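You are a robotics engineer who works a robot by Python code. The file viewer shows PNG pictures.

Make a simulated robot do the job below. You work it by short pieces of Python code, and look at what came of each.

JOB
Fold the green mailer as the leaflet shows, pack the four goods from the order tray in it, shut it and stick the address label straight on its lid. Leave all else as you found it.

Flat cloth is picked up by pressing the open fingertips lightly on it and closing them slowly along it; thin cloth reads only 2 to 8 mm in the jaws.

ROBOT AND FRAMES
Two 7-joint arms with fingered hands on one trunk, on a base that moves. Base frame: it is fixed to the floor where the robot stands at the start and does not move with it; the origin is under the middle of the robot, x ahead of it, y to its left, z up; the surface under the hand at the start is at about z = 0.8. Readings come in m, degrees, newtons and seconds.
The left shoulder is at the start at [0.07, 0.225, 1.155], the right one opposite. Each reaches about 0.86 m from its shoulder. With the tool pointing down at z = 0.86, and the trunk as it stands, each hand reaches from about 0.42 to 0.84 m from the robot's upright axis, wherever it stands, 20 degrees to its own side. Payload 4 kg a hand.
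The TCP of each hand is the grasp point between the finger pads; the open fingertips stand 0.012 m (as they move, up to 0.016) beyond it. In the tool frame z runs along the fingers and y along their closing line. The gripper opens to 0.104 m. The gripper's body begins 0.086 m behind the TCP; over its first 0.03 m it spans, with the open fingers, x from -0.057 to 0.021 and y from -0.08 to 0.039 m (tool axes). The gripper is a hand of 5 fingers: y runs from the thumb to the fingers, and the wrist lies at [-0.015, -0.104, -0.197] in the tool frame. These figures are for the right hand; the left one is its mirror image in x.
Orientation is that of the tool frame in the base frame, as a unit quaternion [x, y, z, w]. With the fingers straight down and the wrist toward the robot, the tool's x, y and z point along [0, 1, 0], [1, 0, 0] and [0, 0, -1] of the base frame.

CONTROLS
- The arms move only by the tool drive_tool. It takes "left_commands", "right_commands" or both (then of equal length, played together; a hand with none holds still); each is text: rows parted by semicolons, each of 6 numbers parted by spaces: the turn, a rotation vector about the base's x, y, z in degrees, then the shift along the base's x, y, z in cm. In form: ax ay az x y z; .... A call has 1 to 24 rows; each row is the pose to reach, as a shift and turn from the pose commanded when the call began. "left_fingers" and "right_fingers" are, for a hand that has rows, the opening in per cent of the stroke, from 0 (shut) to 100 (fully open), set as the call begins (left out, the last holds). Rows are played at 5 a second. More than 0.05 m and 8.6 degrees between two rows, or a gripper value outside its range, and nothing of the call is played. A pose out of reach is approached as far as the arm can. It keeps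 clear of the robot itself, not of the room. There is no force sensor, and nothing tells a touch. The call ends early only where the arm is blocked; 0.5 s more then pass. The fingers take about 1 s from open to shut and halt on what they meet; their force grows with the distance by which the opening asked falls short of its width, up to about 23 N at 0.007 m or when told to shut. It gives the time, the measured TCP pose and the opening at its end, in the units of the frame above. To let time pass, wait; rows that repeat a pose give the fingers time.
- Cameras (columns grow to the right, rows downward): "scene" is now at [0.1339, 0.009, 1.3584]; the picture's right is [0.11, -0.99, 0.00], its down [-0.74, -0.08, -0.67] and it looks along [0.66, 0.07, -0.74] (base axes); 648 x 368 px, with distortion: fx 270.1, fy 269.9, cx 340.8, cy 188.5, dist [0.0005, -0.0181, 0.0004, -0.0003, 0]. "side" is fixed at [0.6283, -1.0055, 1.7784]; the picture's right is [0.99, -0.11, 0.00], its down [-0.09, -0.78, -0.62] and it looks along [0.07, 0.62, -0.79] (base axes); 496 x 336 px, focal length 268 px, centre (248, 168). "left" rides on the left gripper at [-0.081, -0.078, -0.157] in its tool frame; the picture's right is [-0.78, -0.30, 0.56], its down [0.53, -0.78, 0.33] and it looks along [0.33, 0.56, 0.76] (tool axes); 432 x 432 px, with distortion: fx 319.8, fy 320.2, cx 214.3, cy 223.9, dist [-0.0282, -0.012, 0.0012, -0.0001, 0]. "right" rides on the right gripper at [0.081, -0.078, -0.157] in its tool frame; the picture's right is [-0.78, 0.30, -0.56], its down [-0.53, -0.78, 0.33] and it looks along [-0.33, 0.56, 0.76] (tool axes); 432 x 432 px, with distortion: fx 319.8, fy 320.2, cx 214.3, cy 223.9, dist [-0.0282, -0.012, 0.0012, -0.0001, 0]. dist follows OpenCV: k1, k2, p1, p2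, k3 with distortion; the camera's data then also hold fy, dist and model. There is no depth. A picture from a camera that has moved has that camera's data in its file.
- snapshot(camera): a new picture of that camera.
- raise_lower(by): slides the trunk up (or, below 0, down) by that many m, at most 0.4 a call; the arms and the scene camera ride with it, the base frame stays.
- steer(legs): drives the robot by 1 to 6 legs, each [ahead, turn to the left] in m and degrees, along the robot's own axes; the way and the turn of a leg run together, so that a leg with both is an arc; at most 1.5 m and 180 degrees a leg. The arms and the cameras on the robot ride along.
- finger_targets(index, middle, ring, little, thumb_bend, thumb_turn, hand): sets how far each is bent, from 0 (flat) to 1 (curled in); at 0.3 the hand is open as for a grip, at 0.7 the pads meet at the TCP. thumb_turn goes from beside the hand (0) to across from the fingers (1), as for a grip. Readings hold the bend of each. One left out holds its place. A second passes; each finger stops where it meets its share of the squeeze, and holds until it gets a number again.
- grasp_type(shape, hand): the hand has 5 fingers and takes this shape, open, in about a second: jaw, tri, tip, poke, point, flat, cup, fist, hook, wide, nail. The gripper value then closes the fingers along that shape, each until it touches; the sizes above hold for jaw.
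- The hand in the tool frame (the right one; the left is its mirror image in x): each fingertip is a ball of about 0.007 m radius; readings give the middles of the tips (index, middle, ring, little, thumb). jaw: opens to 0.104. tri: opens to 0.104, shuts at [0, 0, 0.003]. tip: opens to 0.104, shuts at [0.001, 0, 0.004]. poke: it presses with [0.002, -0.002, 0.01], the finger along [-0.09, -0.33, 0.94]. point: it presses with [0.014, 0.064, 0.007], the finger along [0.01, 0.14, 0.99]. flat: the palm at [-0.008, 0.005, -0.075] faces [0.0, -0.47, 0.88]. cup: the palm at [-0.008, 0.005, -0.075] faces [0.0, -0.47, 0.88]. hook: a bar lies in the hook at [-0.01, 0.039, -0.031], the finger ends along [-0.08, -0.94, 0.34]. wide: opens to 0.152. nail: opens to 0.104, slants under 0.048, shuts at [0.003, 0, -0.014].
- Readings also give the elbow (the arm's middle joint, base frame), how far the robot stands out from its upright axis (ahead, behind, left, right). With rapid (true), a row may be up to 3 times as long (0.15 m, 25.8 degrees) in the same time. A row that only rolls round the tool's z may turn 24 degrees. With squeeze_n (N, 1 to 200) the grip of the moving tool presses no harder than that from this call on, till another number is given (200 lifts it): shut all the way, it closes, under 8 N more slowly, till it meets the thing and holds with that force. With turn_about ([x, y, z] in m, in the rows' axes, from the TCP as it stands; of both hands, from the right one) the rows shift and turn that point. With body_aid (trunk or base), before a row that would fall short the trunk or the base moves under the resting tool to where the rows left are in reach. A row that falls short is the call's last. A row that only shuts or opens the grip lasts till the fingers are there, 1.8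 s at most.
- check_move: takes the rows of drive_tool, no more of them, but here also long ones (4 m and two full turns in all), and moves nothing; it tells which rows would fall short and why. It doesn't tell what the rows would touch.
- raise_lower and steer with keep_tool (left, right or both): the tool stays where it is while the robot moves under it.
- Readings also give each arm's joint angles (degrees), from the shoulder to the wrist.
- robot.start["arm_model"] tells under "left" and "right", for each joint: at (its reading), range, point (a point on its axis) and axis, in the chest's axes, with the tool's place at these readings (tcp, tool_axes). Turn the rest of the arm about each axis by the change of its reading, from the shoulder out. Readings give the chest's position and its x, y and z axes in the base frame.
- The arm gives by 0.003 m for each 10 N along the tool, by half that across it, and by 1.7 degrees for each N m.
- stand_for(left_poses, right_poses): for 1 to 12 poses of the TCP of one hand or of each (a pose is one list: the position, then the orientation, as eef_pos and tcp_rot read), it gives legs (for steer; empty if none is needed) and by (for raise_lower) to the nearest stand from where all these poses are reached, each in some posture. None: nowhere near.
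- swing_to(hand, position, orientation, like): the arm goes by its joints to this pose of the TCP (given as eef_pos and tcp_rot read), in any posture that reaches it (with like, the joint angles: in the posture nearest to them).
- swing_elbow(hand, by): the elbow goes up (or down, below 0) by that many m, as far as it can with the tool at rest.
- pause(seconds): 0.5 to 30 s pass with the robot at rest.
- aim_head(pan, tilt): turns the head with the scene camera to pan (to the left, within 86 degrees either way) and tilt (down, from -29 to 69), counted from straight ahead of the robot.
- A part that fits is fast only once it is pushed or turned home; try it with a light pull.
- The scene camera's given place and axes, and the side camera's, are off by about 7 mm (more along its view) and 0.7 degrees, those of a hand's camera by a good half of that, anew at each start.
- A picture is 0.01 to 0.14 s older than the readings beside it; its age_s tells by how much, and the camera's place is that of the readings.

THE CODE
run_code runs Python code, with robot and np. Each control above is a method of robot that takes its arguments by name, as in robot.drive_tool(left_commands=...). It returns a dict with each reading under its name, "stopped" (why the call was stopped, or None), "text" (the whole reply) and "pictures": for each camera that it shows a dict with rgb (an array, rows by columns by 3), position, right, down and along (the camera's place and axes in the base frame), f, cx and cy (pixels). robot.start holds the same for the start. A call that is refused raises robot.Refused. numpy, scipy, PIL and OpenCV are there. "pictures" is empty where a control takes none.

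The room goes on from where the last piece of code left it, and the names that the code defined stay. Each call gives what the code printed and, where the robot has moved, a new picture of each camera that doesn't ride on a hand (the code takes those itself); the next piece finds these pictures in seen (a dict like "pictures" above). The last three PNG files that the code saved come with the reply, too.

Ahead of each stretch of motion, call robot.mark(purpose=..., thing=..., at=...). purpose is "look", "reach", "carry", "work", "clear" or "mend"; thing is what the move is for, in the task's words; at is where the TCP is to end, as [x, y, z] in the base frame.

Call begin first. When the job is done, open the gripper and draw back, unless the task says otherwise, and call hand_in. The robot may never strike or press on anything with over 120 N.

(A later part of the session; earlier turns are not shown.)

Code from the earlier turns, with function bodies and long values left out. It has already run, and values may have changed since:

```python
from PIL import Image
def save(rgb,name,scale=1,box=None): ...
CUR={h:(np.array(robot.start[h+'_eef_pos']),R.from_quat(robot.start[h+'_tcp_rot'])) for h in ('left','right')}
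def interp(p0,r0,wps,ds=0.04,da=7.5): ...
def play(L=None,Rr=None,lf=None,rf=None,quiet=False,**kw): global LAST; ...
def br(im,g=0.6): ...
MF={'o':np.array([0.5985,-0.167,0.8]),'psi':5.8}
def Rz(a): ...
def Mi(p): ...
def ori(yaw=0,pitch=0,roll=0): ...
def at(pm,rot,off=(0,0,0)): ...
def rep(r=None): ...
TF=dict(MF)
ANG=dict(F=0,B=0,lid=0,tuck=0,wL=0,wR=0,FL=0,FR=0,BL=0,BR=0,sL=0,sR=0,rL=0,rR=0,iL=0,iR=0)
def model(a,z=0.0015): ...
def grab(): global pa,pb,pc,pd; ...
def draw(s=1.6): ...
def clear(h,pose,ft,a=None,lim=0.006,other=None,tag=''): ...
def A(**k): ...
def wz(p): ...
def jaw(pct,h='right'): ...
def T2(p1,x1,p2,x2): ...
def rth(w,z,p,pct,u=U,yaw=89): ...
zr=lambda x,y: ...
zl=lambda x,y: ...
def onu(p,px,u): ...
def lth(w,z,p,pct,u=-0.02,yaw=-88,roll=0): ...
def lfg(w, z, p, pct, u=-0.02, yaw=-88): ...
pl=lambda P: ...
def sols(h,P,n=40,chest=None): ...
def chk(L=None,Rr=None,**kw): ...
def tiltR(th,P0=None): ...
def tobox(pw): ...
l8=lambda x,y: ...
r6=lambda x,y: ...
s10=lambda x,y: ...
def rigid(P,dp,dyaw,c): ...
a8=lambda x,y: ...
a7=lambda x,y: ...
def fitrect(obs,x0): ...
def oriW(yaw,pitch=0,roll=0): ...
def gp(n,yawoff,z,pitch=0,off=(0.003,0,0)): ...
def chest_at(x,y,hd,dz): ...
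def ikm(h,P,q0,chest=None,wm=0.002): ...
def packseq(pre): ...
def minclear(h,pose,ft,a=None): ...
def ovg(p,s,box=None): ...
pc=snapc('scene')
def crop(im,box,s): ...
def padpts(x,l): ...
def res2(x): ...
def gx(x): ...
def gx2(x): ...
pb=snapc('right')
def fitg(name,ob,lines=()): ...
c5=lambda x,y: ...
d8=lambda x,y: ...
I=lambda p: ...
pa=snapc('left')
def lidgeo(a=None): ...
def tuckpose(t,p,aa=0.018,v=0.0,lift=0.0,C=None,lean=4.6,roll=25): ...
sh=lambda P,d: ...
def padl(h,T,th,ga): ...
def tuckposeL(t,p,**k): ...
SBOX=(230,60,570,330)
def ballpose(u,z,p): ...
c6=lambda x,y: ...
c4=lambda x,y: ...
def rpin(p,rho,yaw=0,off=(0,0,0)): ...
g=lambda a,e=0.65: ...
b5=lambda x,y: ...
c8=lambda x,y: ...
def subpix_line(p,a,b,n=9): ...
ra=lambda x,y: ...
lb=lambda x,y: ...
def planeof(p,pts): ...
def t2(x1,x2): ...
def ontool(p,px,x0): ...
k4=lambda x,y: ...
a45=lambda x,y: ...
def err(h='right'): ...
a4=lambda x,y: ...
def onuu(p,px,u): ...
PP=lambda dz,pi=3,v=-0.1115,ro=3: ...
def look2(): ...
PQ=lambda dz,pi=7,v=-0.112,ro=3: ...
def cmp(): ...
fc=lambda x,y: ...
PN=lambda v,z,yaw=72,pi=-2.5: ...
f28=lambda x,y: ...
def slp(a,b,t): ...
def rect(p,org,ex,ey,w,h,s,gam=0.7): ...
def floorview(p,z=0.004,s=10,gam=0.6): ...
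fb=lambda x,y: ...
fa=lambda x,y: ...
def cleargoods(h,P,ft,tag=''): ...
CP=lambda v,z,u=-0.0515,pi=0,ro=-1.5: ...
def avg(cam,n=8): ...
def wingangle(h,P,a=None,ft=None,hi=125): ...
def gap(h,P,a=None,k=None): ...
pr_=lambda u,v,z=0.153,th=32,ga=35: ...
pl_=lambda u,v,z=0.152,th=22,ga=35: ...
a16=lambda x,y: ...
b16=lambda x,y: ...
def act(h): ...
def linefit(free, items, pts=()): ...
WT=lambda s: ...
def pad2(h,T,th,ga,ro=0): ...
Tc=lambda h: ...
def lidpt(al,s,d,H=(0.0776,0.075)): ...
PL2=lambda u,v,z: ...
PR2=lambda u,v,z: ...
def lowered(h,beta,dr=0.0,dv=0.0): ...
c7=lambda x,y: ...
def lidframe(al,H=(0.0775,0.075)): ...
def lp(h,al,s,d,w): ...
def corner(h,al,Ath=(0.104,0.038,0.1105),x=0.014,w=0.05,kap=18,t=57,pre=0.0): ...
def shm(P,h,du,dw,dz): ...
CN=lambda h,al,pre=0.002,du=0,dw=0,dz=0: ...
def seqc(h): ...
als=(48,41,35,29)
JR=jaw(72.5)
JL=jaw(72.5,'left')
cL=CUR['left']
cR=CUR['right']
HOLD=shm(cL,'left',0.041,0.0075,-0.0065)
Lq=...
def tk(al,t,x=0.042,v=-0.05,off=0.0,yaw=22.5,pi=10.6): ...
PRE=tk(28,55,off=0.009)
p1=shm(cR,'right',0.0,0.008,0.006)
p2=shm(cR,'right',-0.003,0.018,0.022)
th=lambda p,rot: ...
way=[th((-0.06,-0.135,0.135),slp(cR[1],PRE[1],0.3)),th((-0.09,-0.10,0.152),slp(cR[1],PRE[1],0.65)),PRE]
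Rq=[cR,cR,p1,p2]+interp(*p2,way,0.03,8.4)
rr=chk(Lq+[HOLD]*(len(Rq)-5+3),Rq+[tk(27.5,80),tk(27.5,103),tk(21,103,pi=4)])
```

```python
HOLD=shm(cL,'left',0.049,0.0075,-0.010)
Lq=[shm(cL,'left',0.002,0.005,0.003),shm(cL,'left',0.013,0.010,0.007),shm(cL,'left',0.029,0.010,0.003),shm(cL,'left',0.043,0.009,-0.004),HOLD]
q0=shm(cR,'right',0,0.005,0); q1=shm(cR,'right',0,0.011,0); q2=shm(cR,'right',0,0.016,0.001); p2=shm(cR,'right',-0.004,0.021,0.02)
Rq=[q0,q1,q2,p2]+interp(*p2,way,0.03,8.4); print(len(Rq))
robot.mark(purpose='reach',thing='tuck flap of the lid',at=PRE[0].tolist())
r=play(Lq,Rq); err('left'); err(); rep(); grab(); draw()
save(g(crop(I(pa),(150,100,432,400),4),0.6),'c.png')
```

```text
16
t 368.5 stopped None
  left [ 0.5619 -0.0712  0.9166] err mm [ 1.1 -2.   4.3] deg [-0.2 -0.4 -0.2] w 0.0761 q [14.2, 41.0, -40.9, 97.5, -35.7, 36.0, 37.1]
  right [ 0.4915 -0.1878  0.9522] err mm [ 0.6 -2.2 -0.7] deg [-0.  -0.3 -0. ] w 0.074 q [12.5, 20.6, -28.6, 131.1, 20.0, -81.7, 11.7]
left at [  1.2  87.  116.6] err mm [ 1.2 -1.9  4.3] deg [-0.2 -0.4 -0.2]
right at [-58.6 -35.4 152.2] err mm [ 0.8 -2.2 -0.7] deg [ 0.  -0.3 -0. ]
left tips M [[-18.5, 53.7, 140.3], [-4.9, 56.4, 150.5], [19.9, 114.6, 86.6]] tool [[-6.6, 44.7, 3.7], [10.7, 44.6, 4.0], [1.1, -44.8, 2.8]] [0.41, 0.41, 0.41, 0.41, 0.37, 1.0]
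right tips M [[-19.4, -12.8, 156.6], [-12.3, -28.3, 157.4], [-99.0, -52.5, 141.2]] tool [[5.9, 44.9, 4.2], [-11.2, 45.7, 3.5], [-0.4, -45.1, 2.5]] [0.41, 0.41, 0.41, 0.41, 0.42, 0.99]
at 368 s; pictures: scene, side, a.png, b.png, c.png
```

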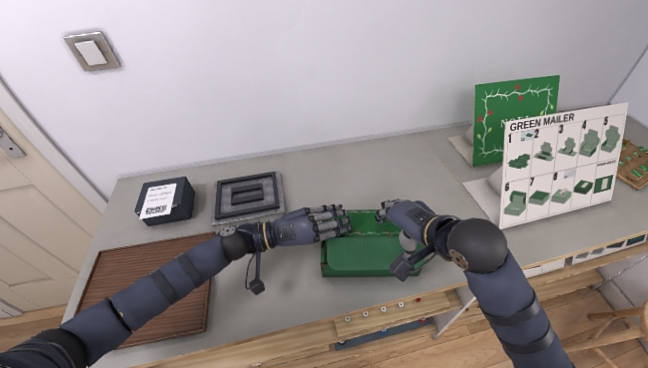

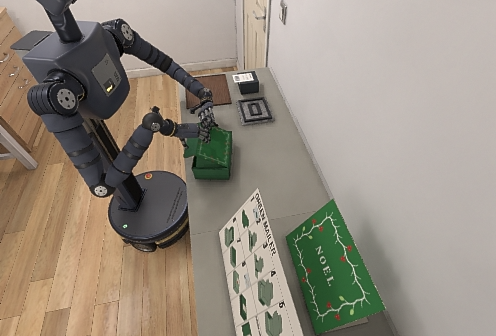

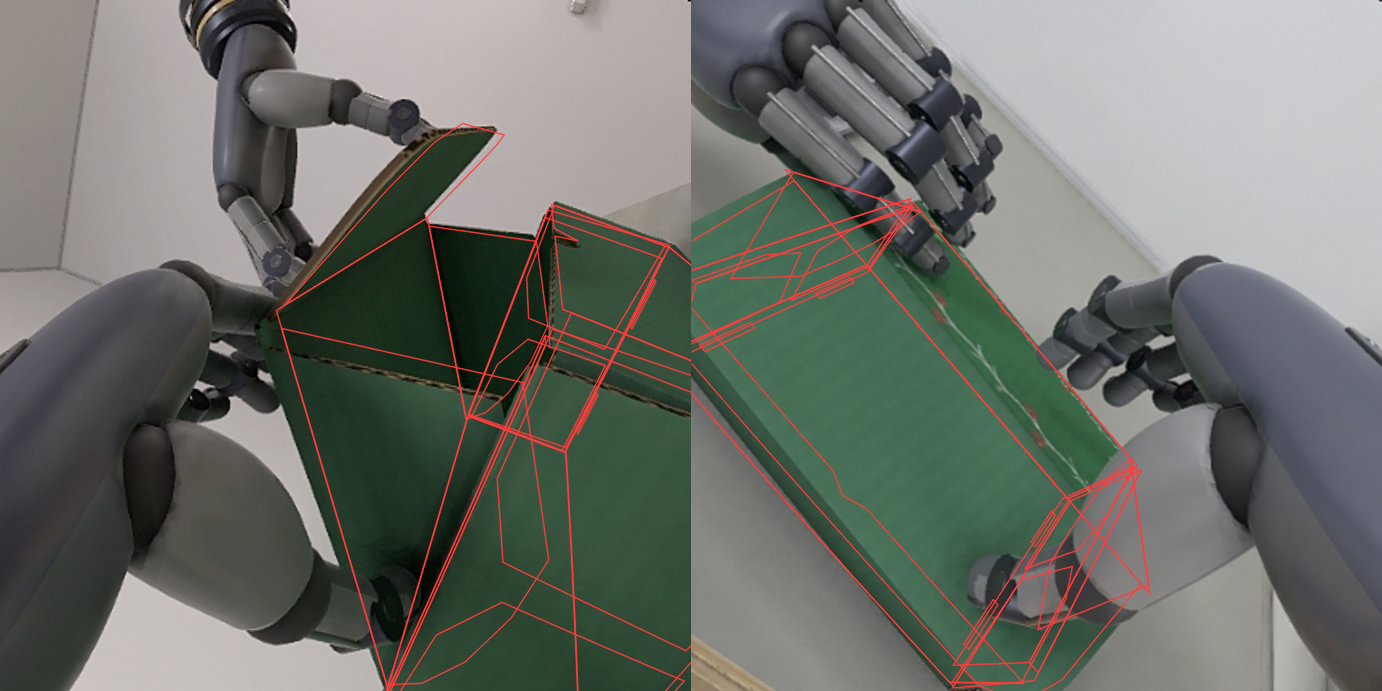

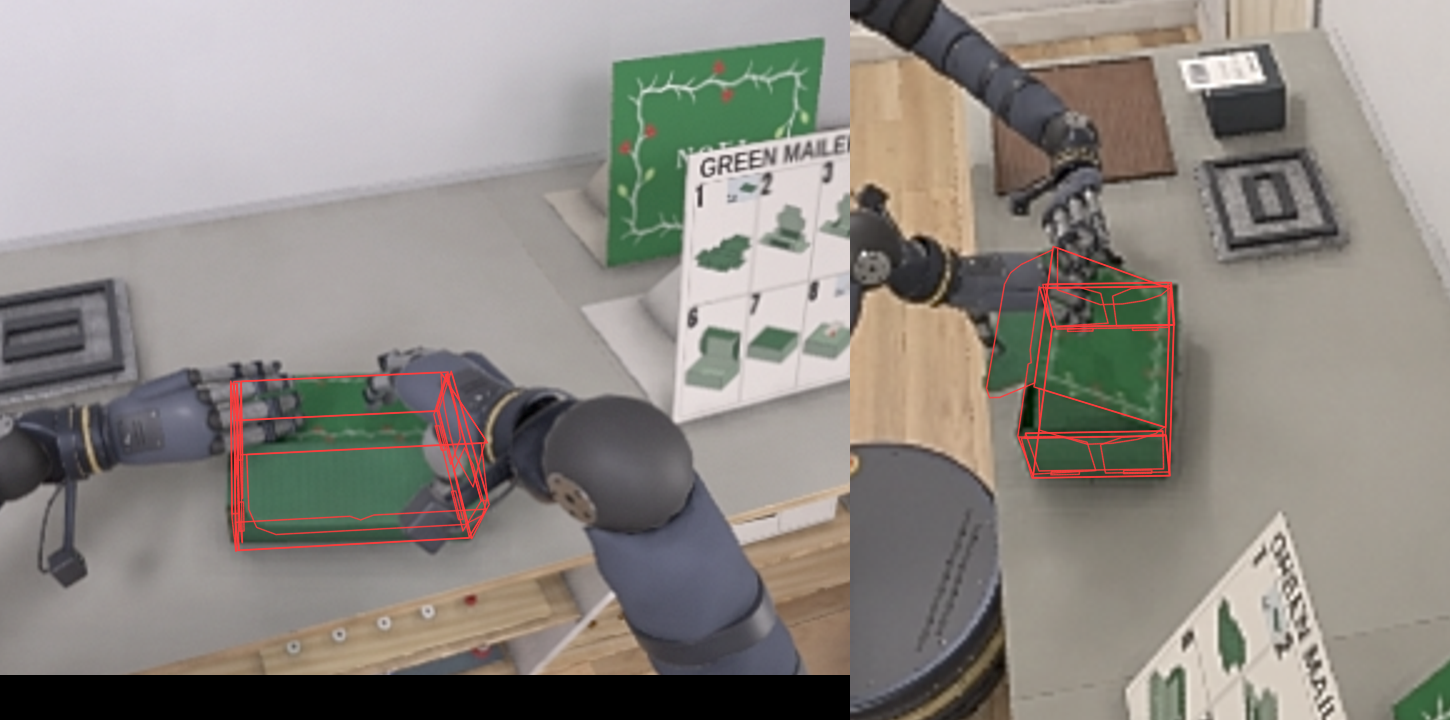

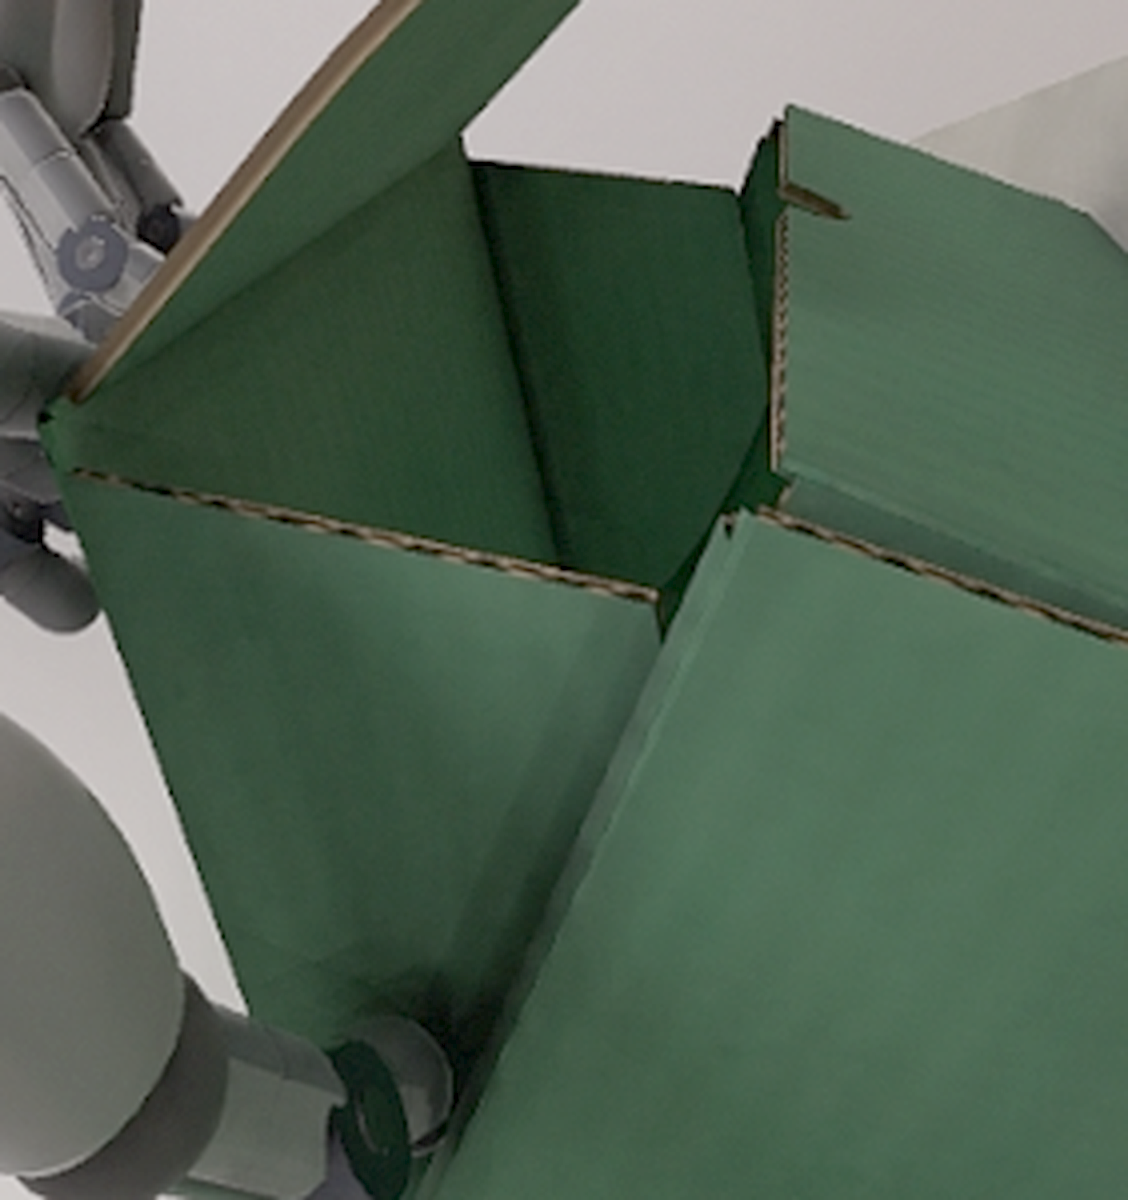

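```python
grab(); draw(); save(np.hstack([br(I(pa).resize((864,864),Image.BICUBIC),0.8),br(I(pb).resize((864,864),Image.BICUBIC),0.8)]),'c.png'); print(MF)
```

```text
{'o': array([ 0.553 , -0.1577,  0.8   ]), 'psi': np.float64(-5.072570629577848)}
at 368 s; pictures: a.png, b.png, c.png
```

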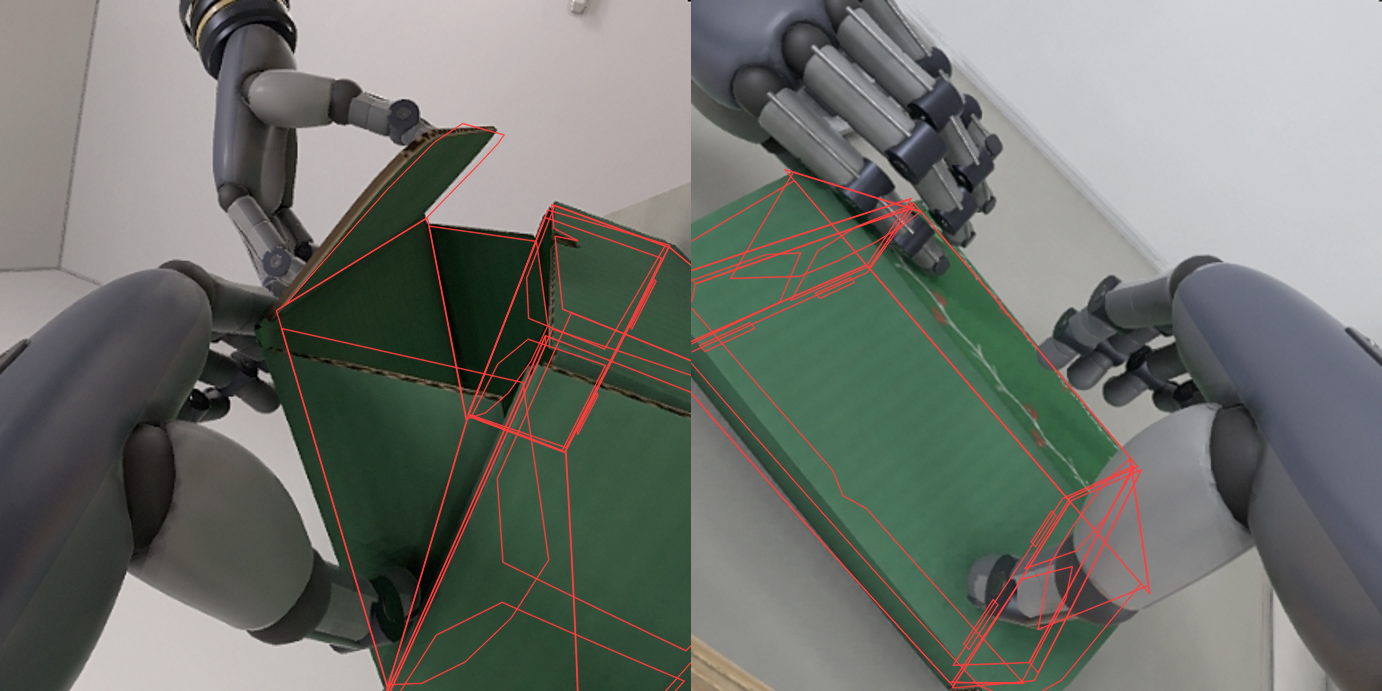

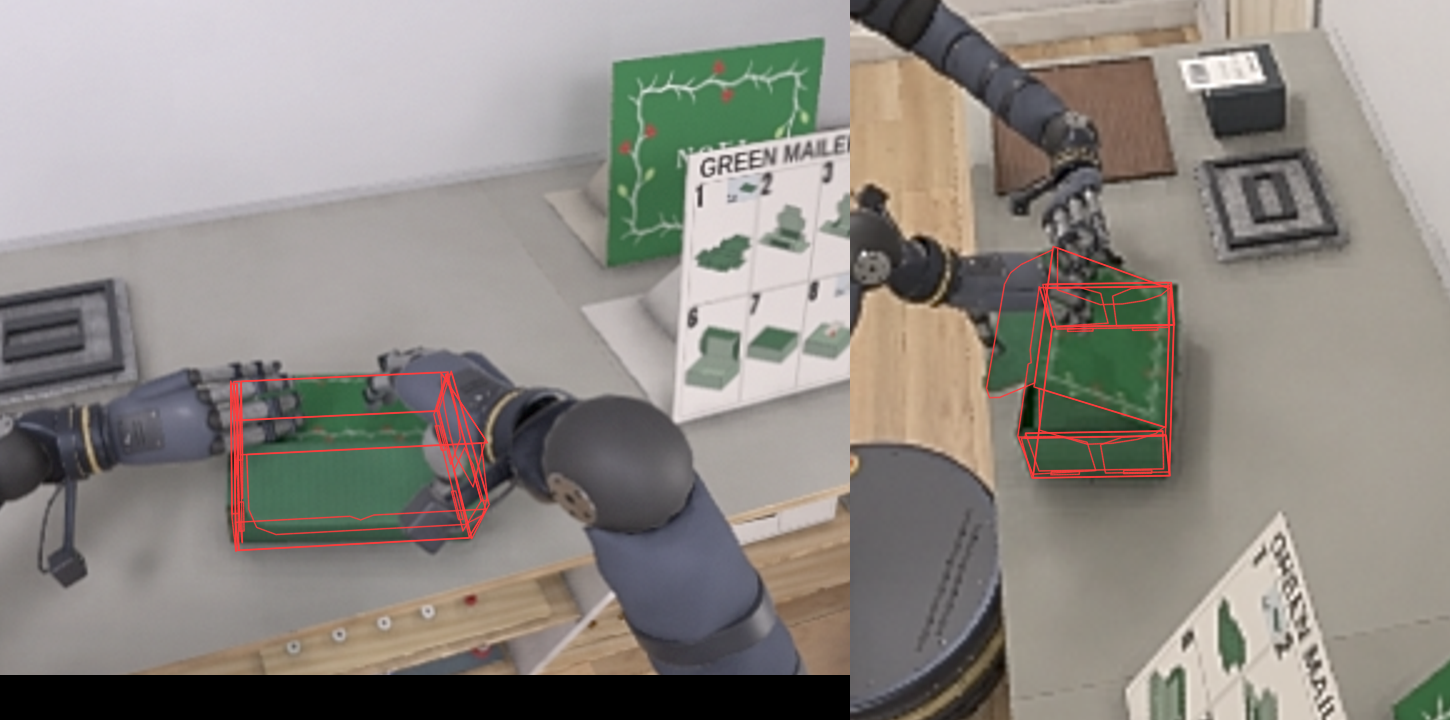

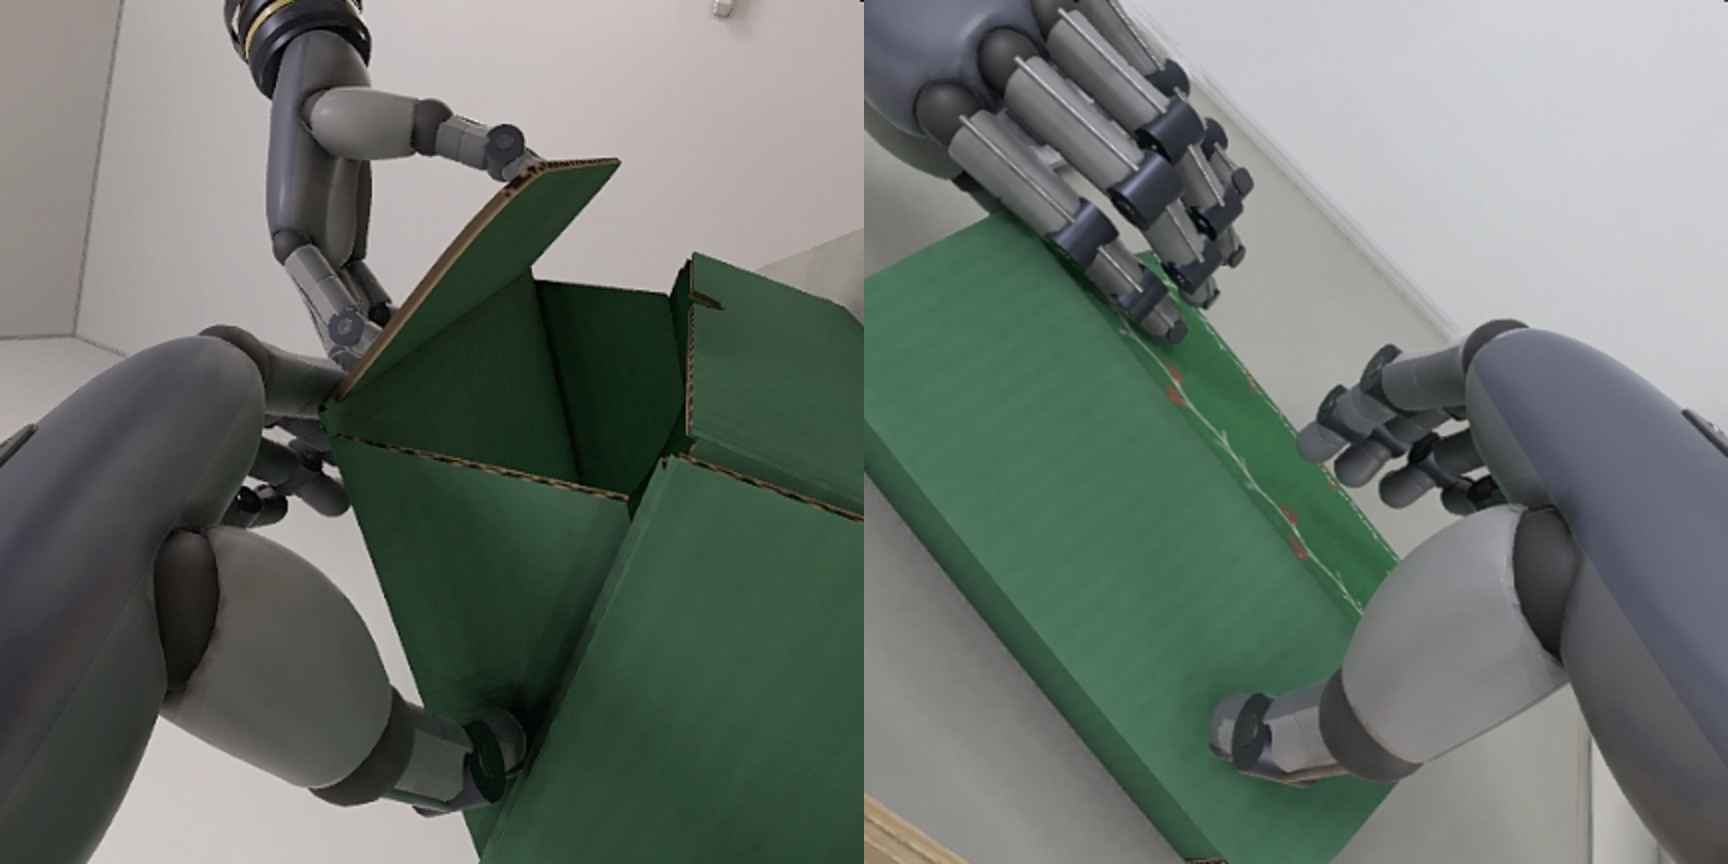

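```python
save(br(crop(I(pa),(150,60,400,290),5),0.7),'a.png'); save(br(crop(I(pd),(175,115,245,190),12),0.7),'b.png'); save(br(crop(I(pc),(SBOX[0]+70,SBOX[1]+130,SBOX[0]+220,SBOX[1]+235),8),0.7),'c.png'); print(SBOX)
```

```text
(230, 60, 570, 330)
at 368 s; pictures: a.png, b.png, c.png
```

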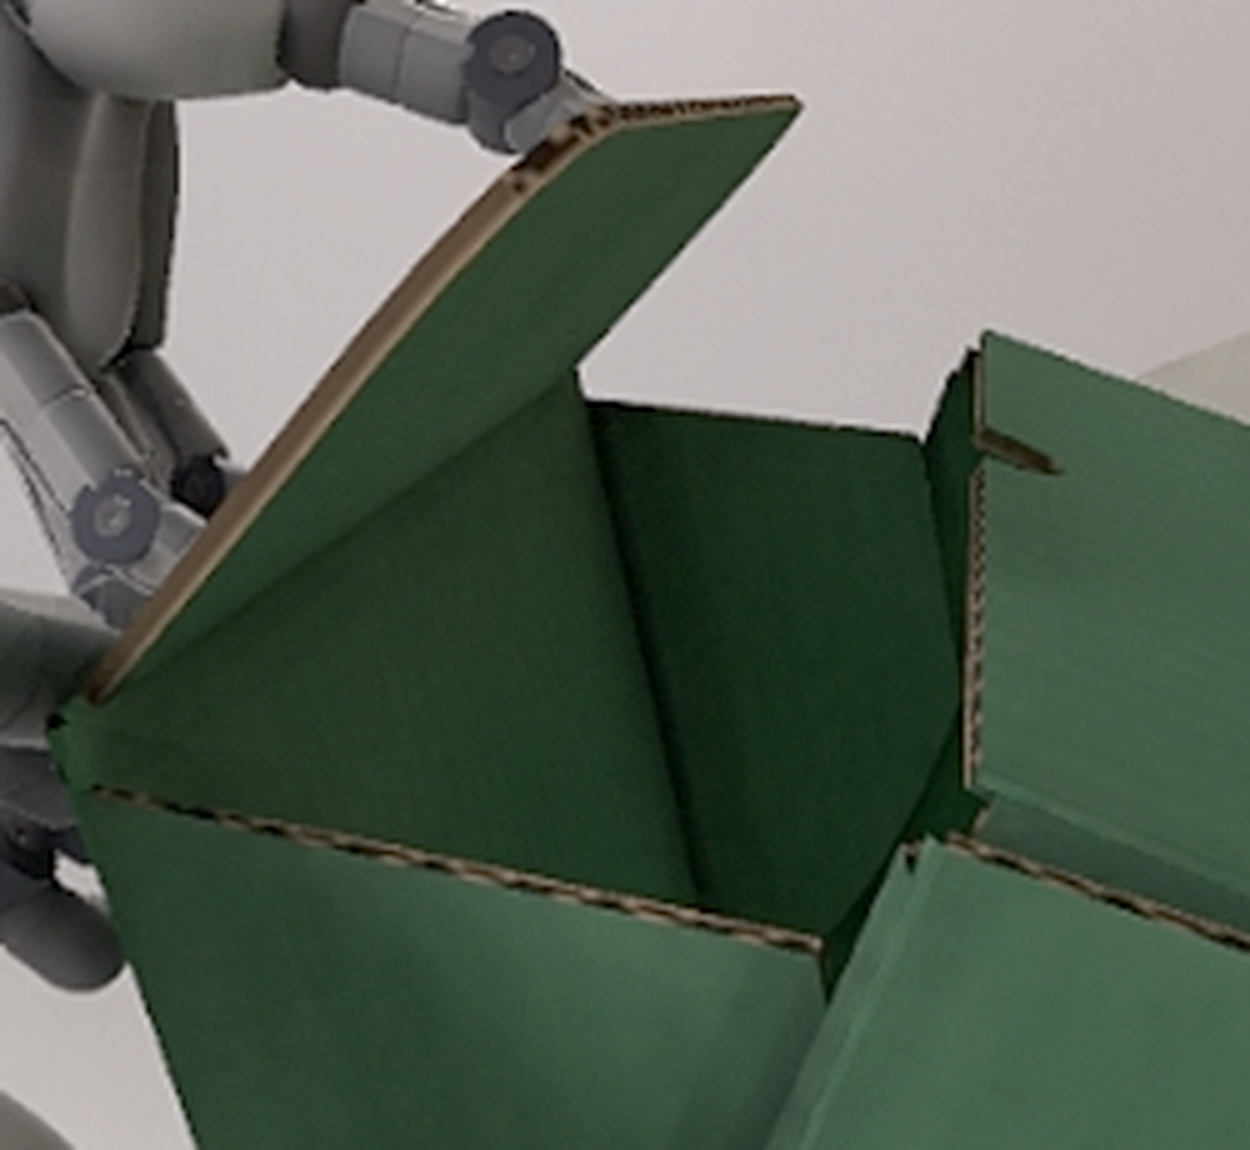

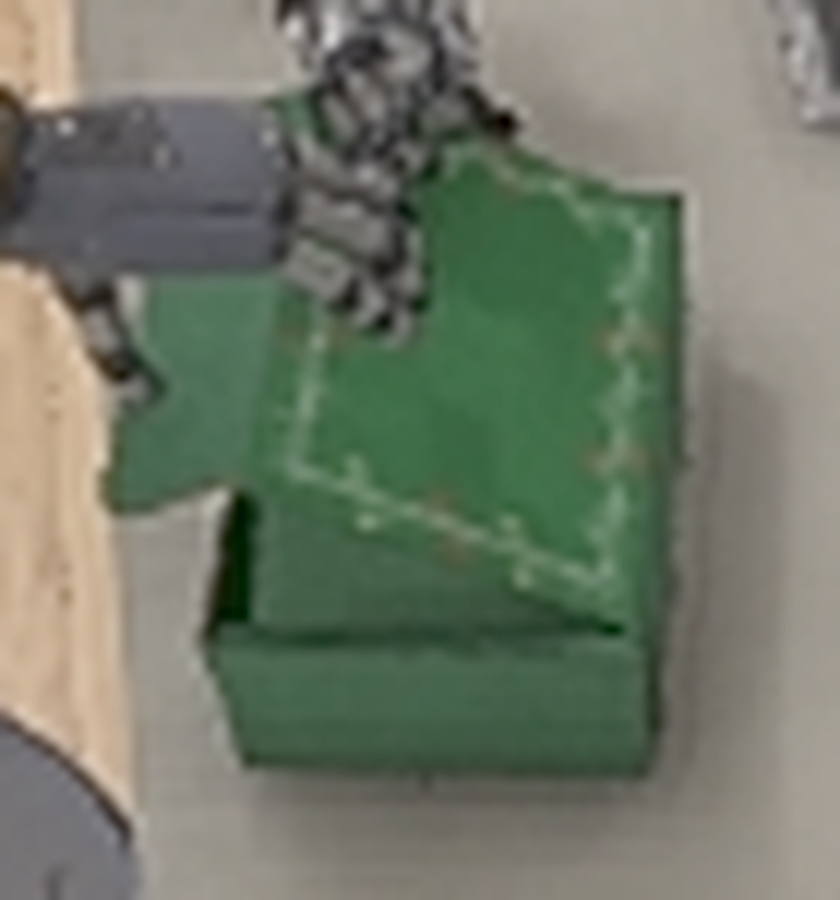

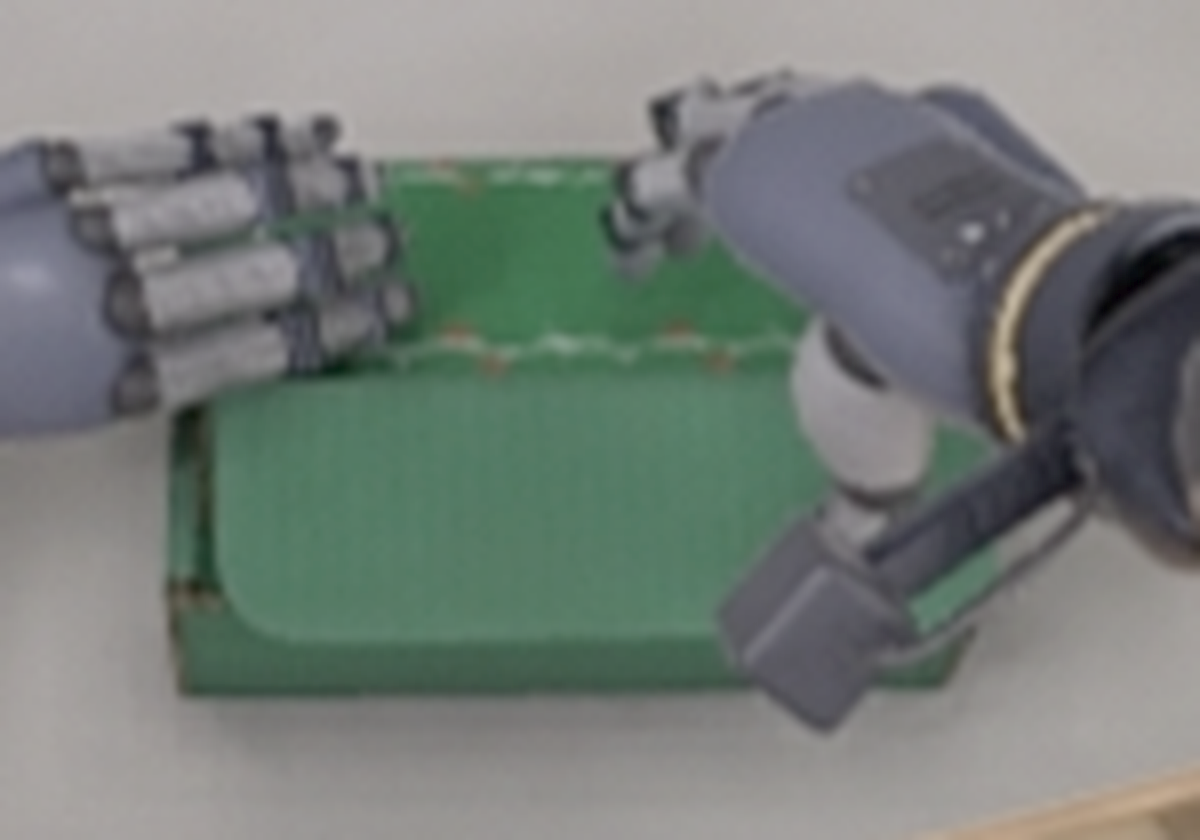

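```python
A5=lambda x,y:np.array([150+(x+.5)/5-.5,60+(y+.5)/5-.5]); C8=lambda x,y:np.array([300+(x+.5)/8-.5,190+(y+.5)/8-.5]); D12=lambda x,y:np.array([175+(x+.5)/12-.5,115+(y+.5)/12-.5])
pts=[(pa,'F',(-.15,-.1155,0),A5(985,332)),(pa,'F',(-.15,.1165,0),A5(975,790)),(pa,'sL',(-.078,.192,0),A5(935,838)),
(pa,'tuck',(.2995,.102,.003),A5(100,700)),(pa,'tuck',(.2995,-.102,.003),A5(575,370)),(pa,'tuck',(.3665,-.083,.003),A5(802,107)),
(pa,'F',(-.14,0,0),A5(1060,470)),
(pc,'F',(-.077,.1185,0),C8(180,693)),(pc,'F',(-.077,-.1185,0),C8(940,686)),(pc,'F',(-.15,.117,0),C8(172,597)),
(pd,'sR',(-.078,-.1185,0),D12(245,765)),(pd,'sR',(.078,-.1185,0),D12(650,772))]
items=[(pc,'tuck',(.3665,-.08),(.3665,.08),[C8(320,641),C8(700,638)]),(pc,'lid',(.1505,-.1),(.1505,.1),[C8(390,160),C8(610,160)])]
linefit(['u','v','psi','lid','tuck','F'],items,pts); print(MF); 
d=Rz(TF['psi']).inv().apply(MF['o']-TF['o'])*1000; print(d,MF['psi']-TF['psi']); draw(); rep()
```

```text
{'u': 0.5, 'v': 0.9, 'psi': -2.5, 'lid': 60.8, 'tuck': 55.7, 'F': 88.6} [ 0.7  0.5  0.7  0.4 -1.5 -1.  -1.9 -1.2  1.7 -1.7  0.2  5.2 -0.5  1.   0.8 -1.  -2.   0.3  0.1  1.9 -0.1  1.7  0.   1.3 -0.9  0.2 -0.2  0.3]
{'o': array([ 0.5536, -0.1569,  0.8   ]), 'psi': np.float64(-7.5555562788734605)}
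[-40.6097   7.9744   0.    ] -13.182985649295611
left tips M [[-21.3, 52.0, 140.3], [-7.8, 55.3, 150.5], [14.5, 114.4, 86.6]] tool [[-6.6, 44.7, 3.7], [10.7, 44.6, 4.0], [1.1, -44.8, 2.8]] [0.41, 0.41, 0.41, 0.41, 0.37, 1.0]
right tips M [[-19.3, -14.5, 156.6], [-11.5, -29.7, 157.4], [-97.1, -57.7, 141.2]] tool [[5.9, 44.9, 4.2], [-11.2, 45.7, 3.5], [-0.4, -45.1, 2.5]] [0.41, 0.41, 0.41, 0.41, 0.42, 0.99]
at 368 s; pictures: a.png, b.png
```

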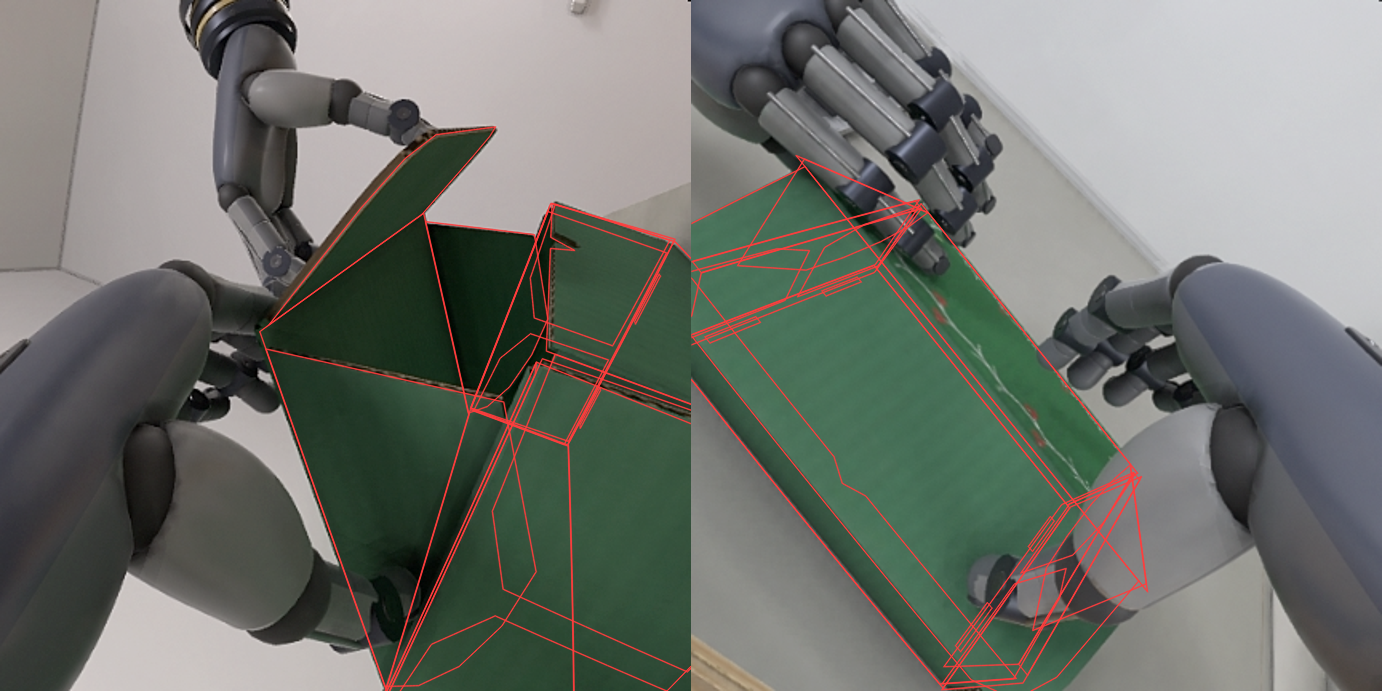

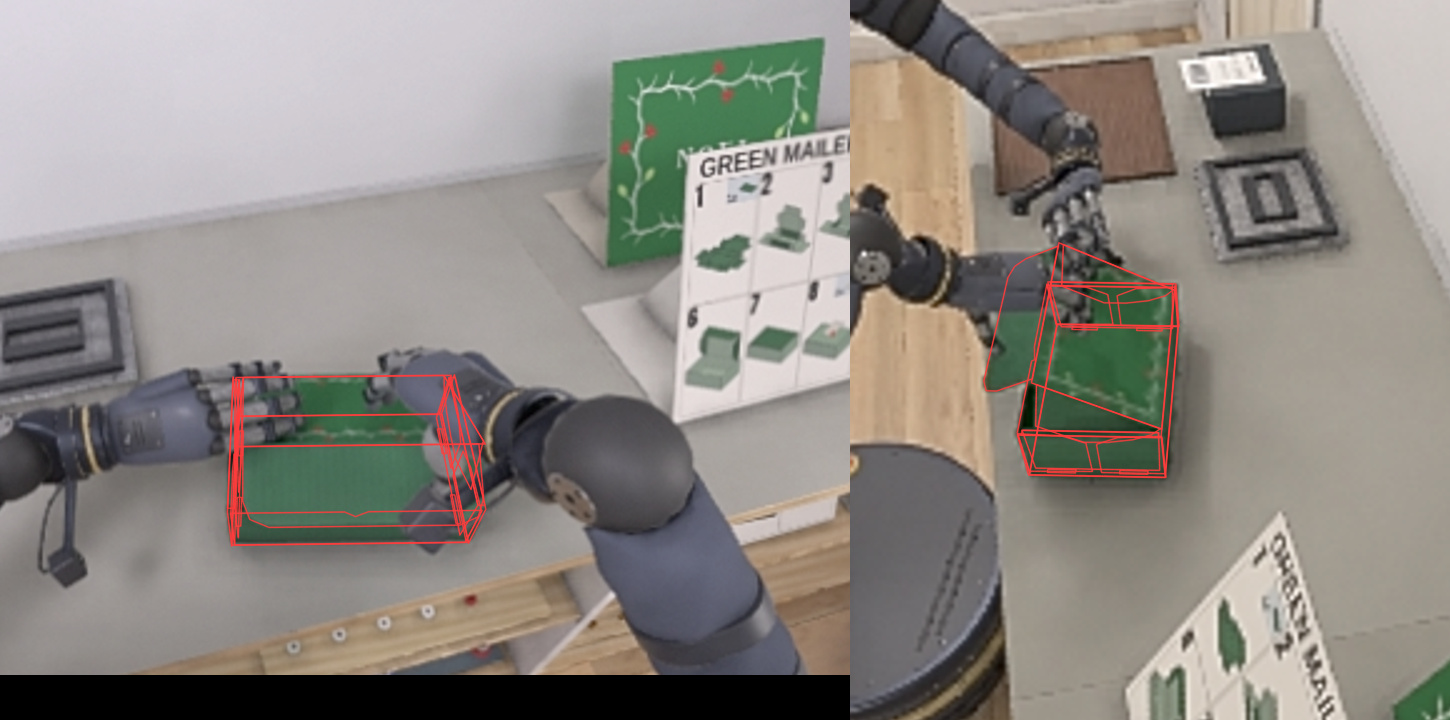

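```python
V=-0.054
path=[tk(29,t,x=0.044,v=V,off=o) for t,o in [(57,0.002),(65,0),(73,0),(81,0),(89,0),(96,0)]]
for P_,t in zip(path,[57,65,73,81,89,96]):
    f_=Mi(P_[0]+P_[1].apply(JR[0])); o,es,ed=lidframe(29); print(t,np.round(Mi(P_[0]+P_[1].apply(JR[4])),4),'index s,d',round((f_-o)@es,4),round((f_-o)@ed,4))
print(chk(None,path)['text'][:200])
robot.mark(purpose='work',thing='tuck flap of the mailer lid',at=[float(x) for x in path[-1][0]])
r=play(None,path,quiet=True); rep(); ANG['tuck']=96; grab(); draw()
```

```text
57 [-0.0971 -0.054   0.1367] index s,d 0.1213 -0.0209
65 [-0.094  -0.054   0.1291] index s,d 0.1149 -0.0157
73 [-0.0911 -0.054   0.1235] index s,d 0.1096 -0.0123
81 [-0.0874 -0.054   0.1184] index s,d 0.1039 -0.0096
89 [-0.083  -0.054   0.1139] index s,d 0.0979 -0.0078
96 [-0.0788 -0.054   0.1104] index s,d 0.0925 -0.0068
every row is in reach
every row is in reach
right fingertips at the last pose, as now bent (base frame): [[0.553, -0.173, 0.925], [0.558, -0.19, 0.925], [0.561, -0.206, 0.929], [0.565, -0.221, 0.943], [0.469, -0.202, 0.91]
left tips M [[-20.2, 52.2, 140.5], [-7.5, 54.9, 150.4], [13.2, 115.7, 87.7]] tool [[-5.6, 44.3, 3.5], [10.7, 44.6, 4.0], [0.5, -44.5, 0.4]] [0.41, 0.41, 0.41, 0.41, 0.38, 1.0]
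right tips M [[0.8, -15.6, 125.5], [7.9, -31.2, 126.4], [-83.2, -55.1, 108.7]] tool [[5.9, 44.9, 4.2], [-11.2, 45.7, 3.5], [1.3, -49.3, 3.5]] [0.41, 0.41, 0.41, 0.41, 0.39, 0.98]
at 370 s; pictures: scene, side, a.png, b.png
```

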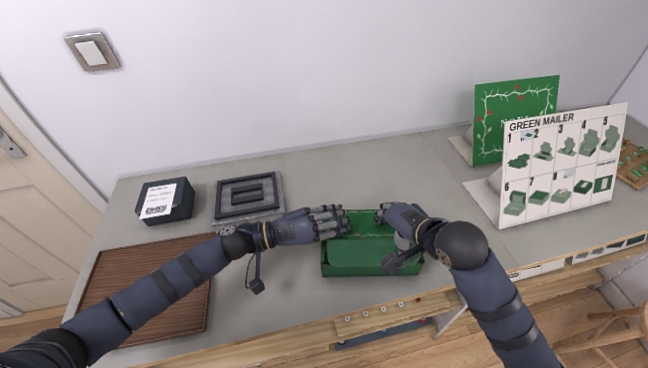

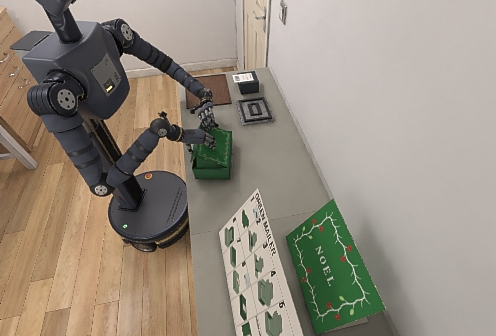

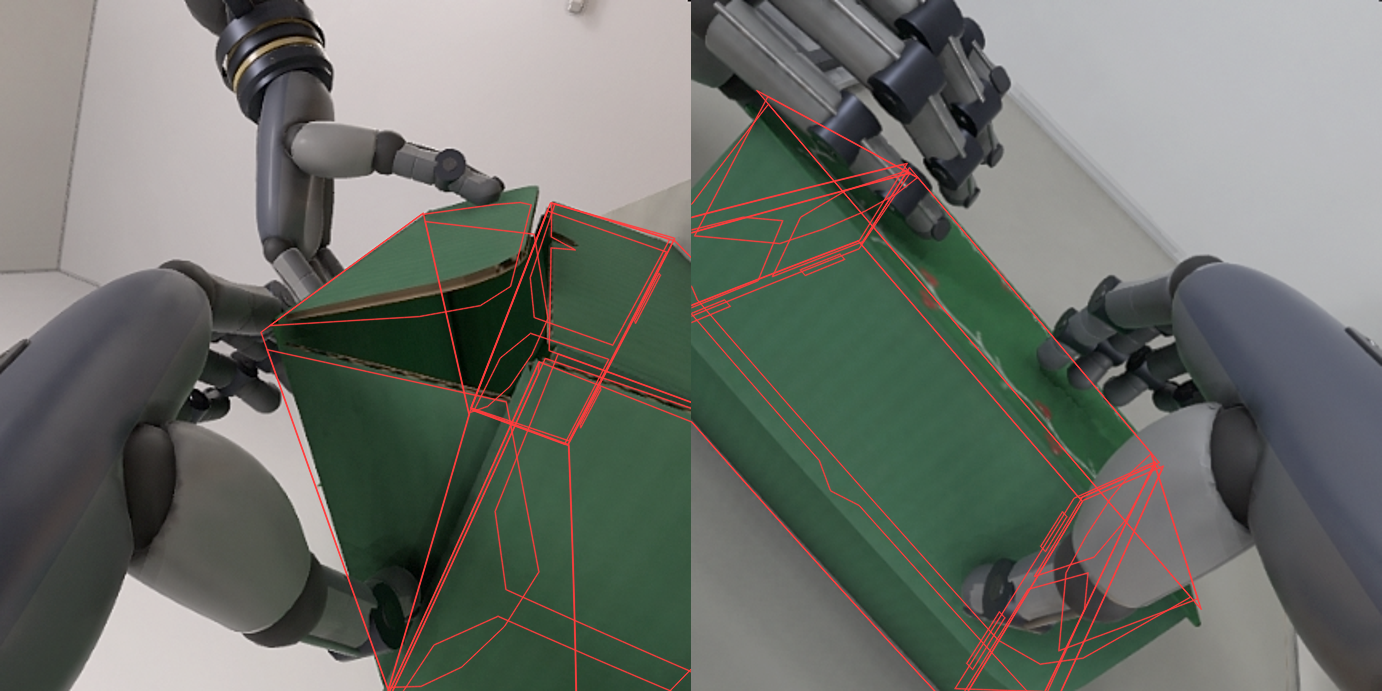

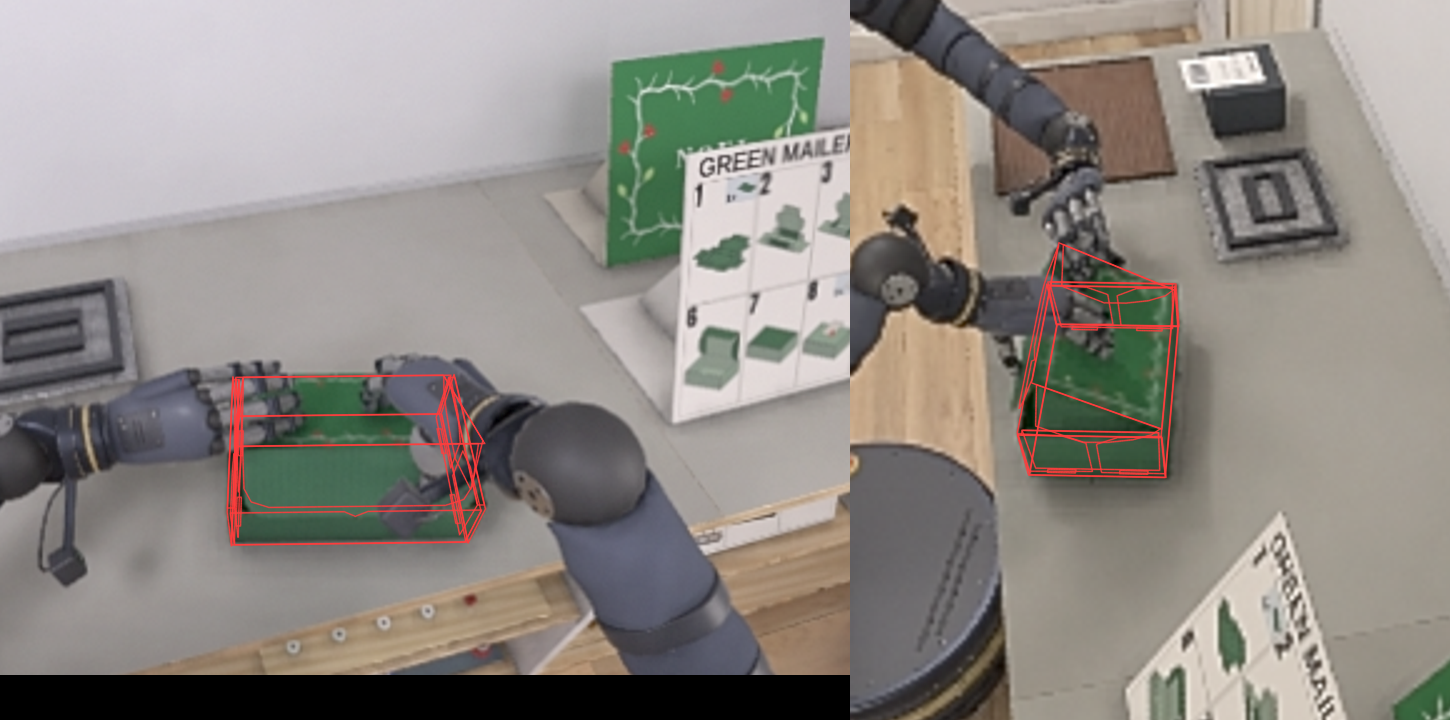

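```python
save(br(crop(I(pa),(150,60,400,290),5),0.7),'a.png')
```

```text
at 370 s; pictures: a.png
```

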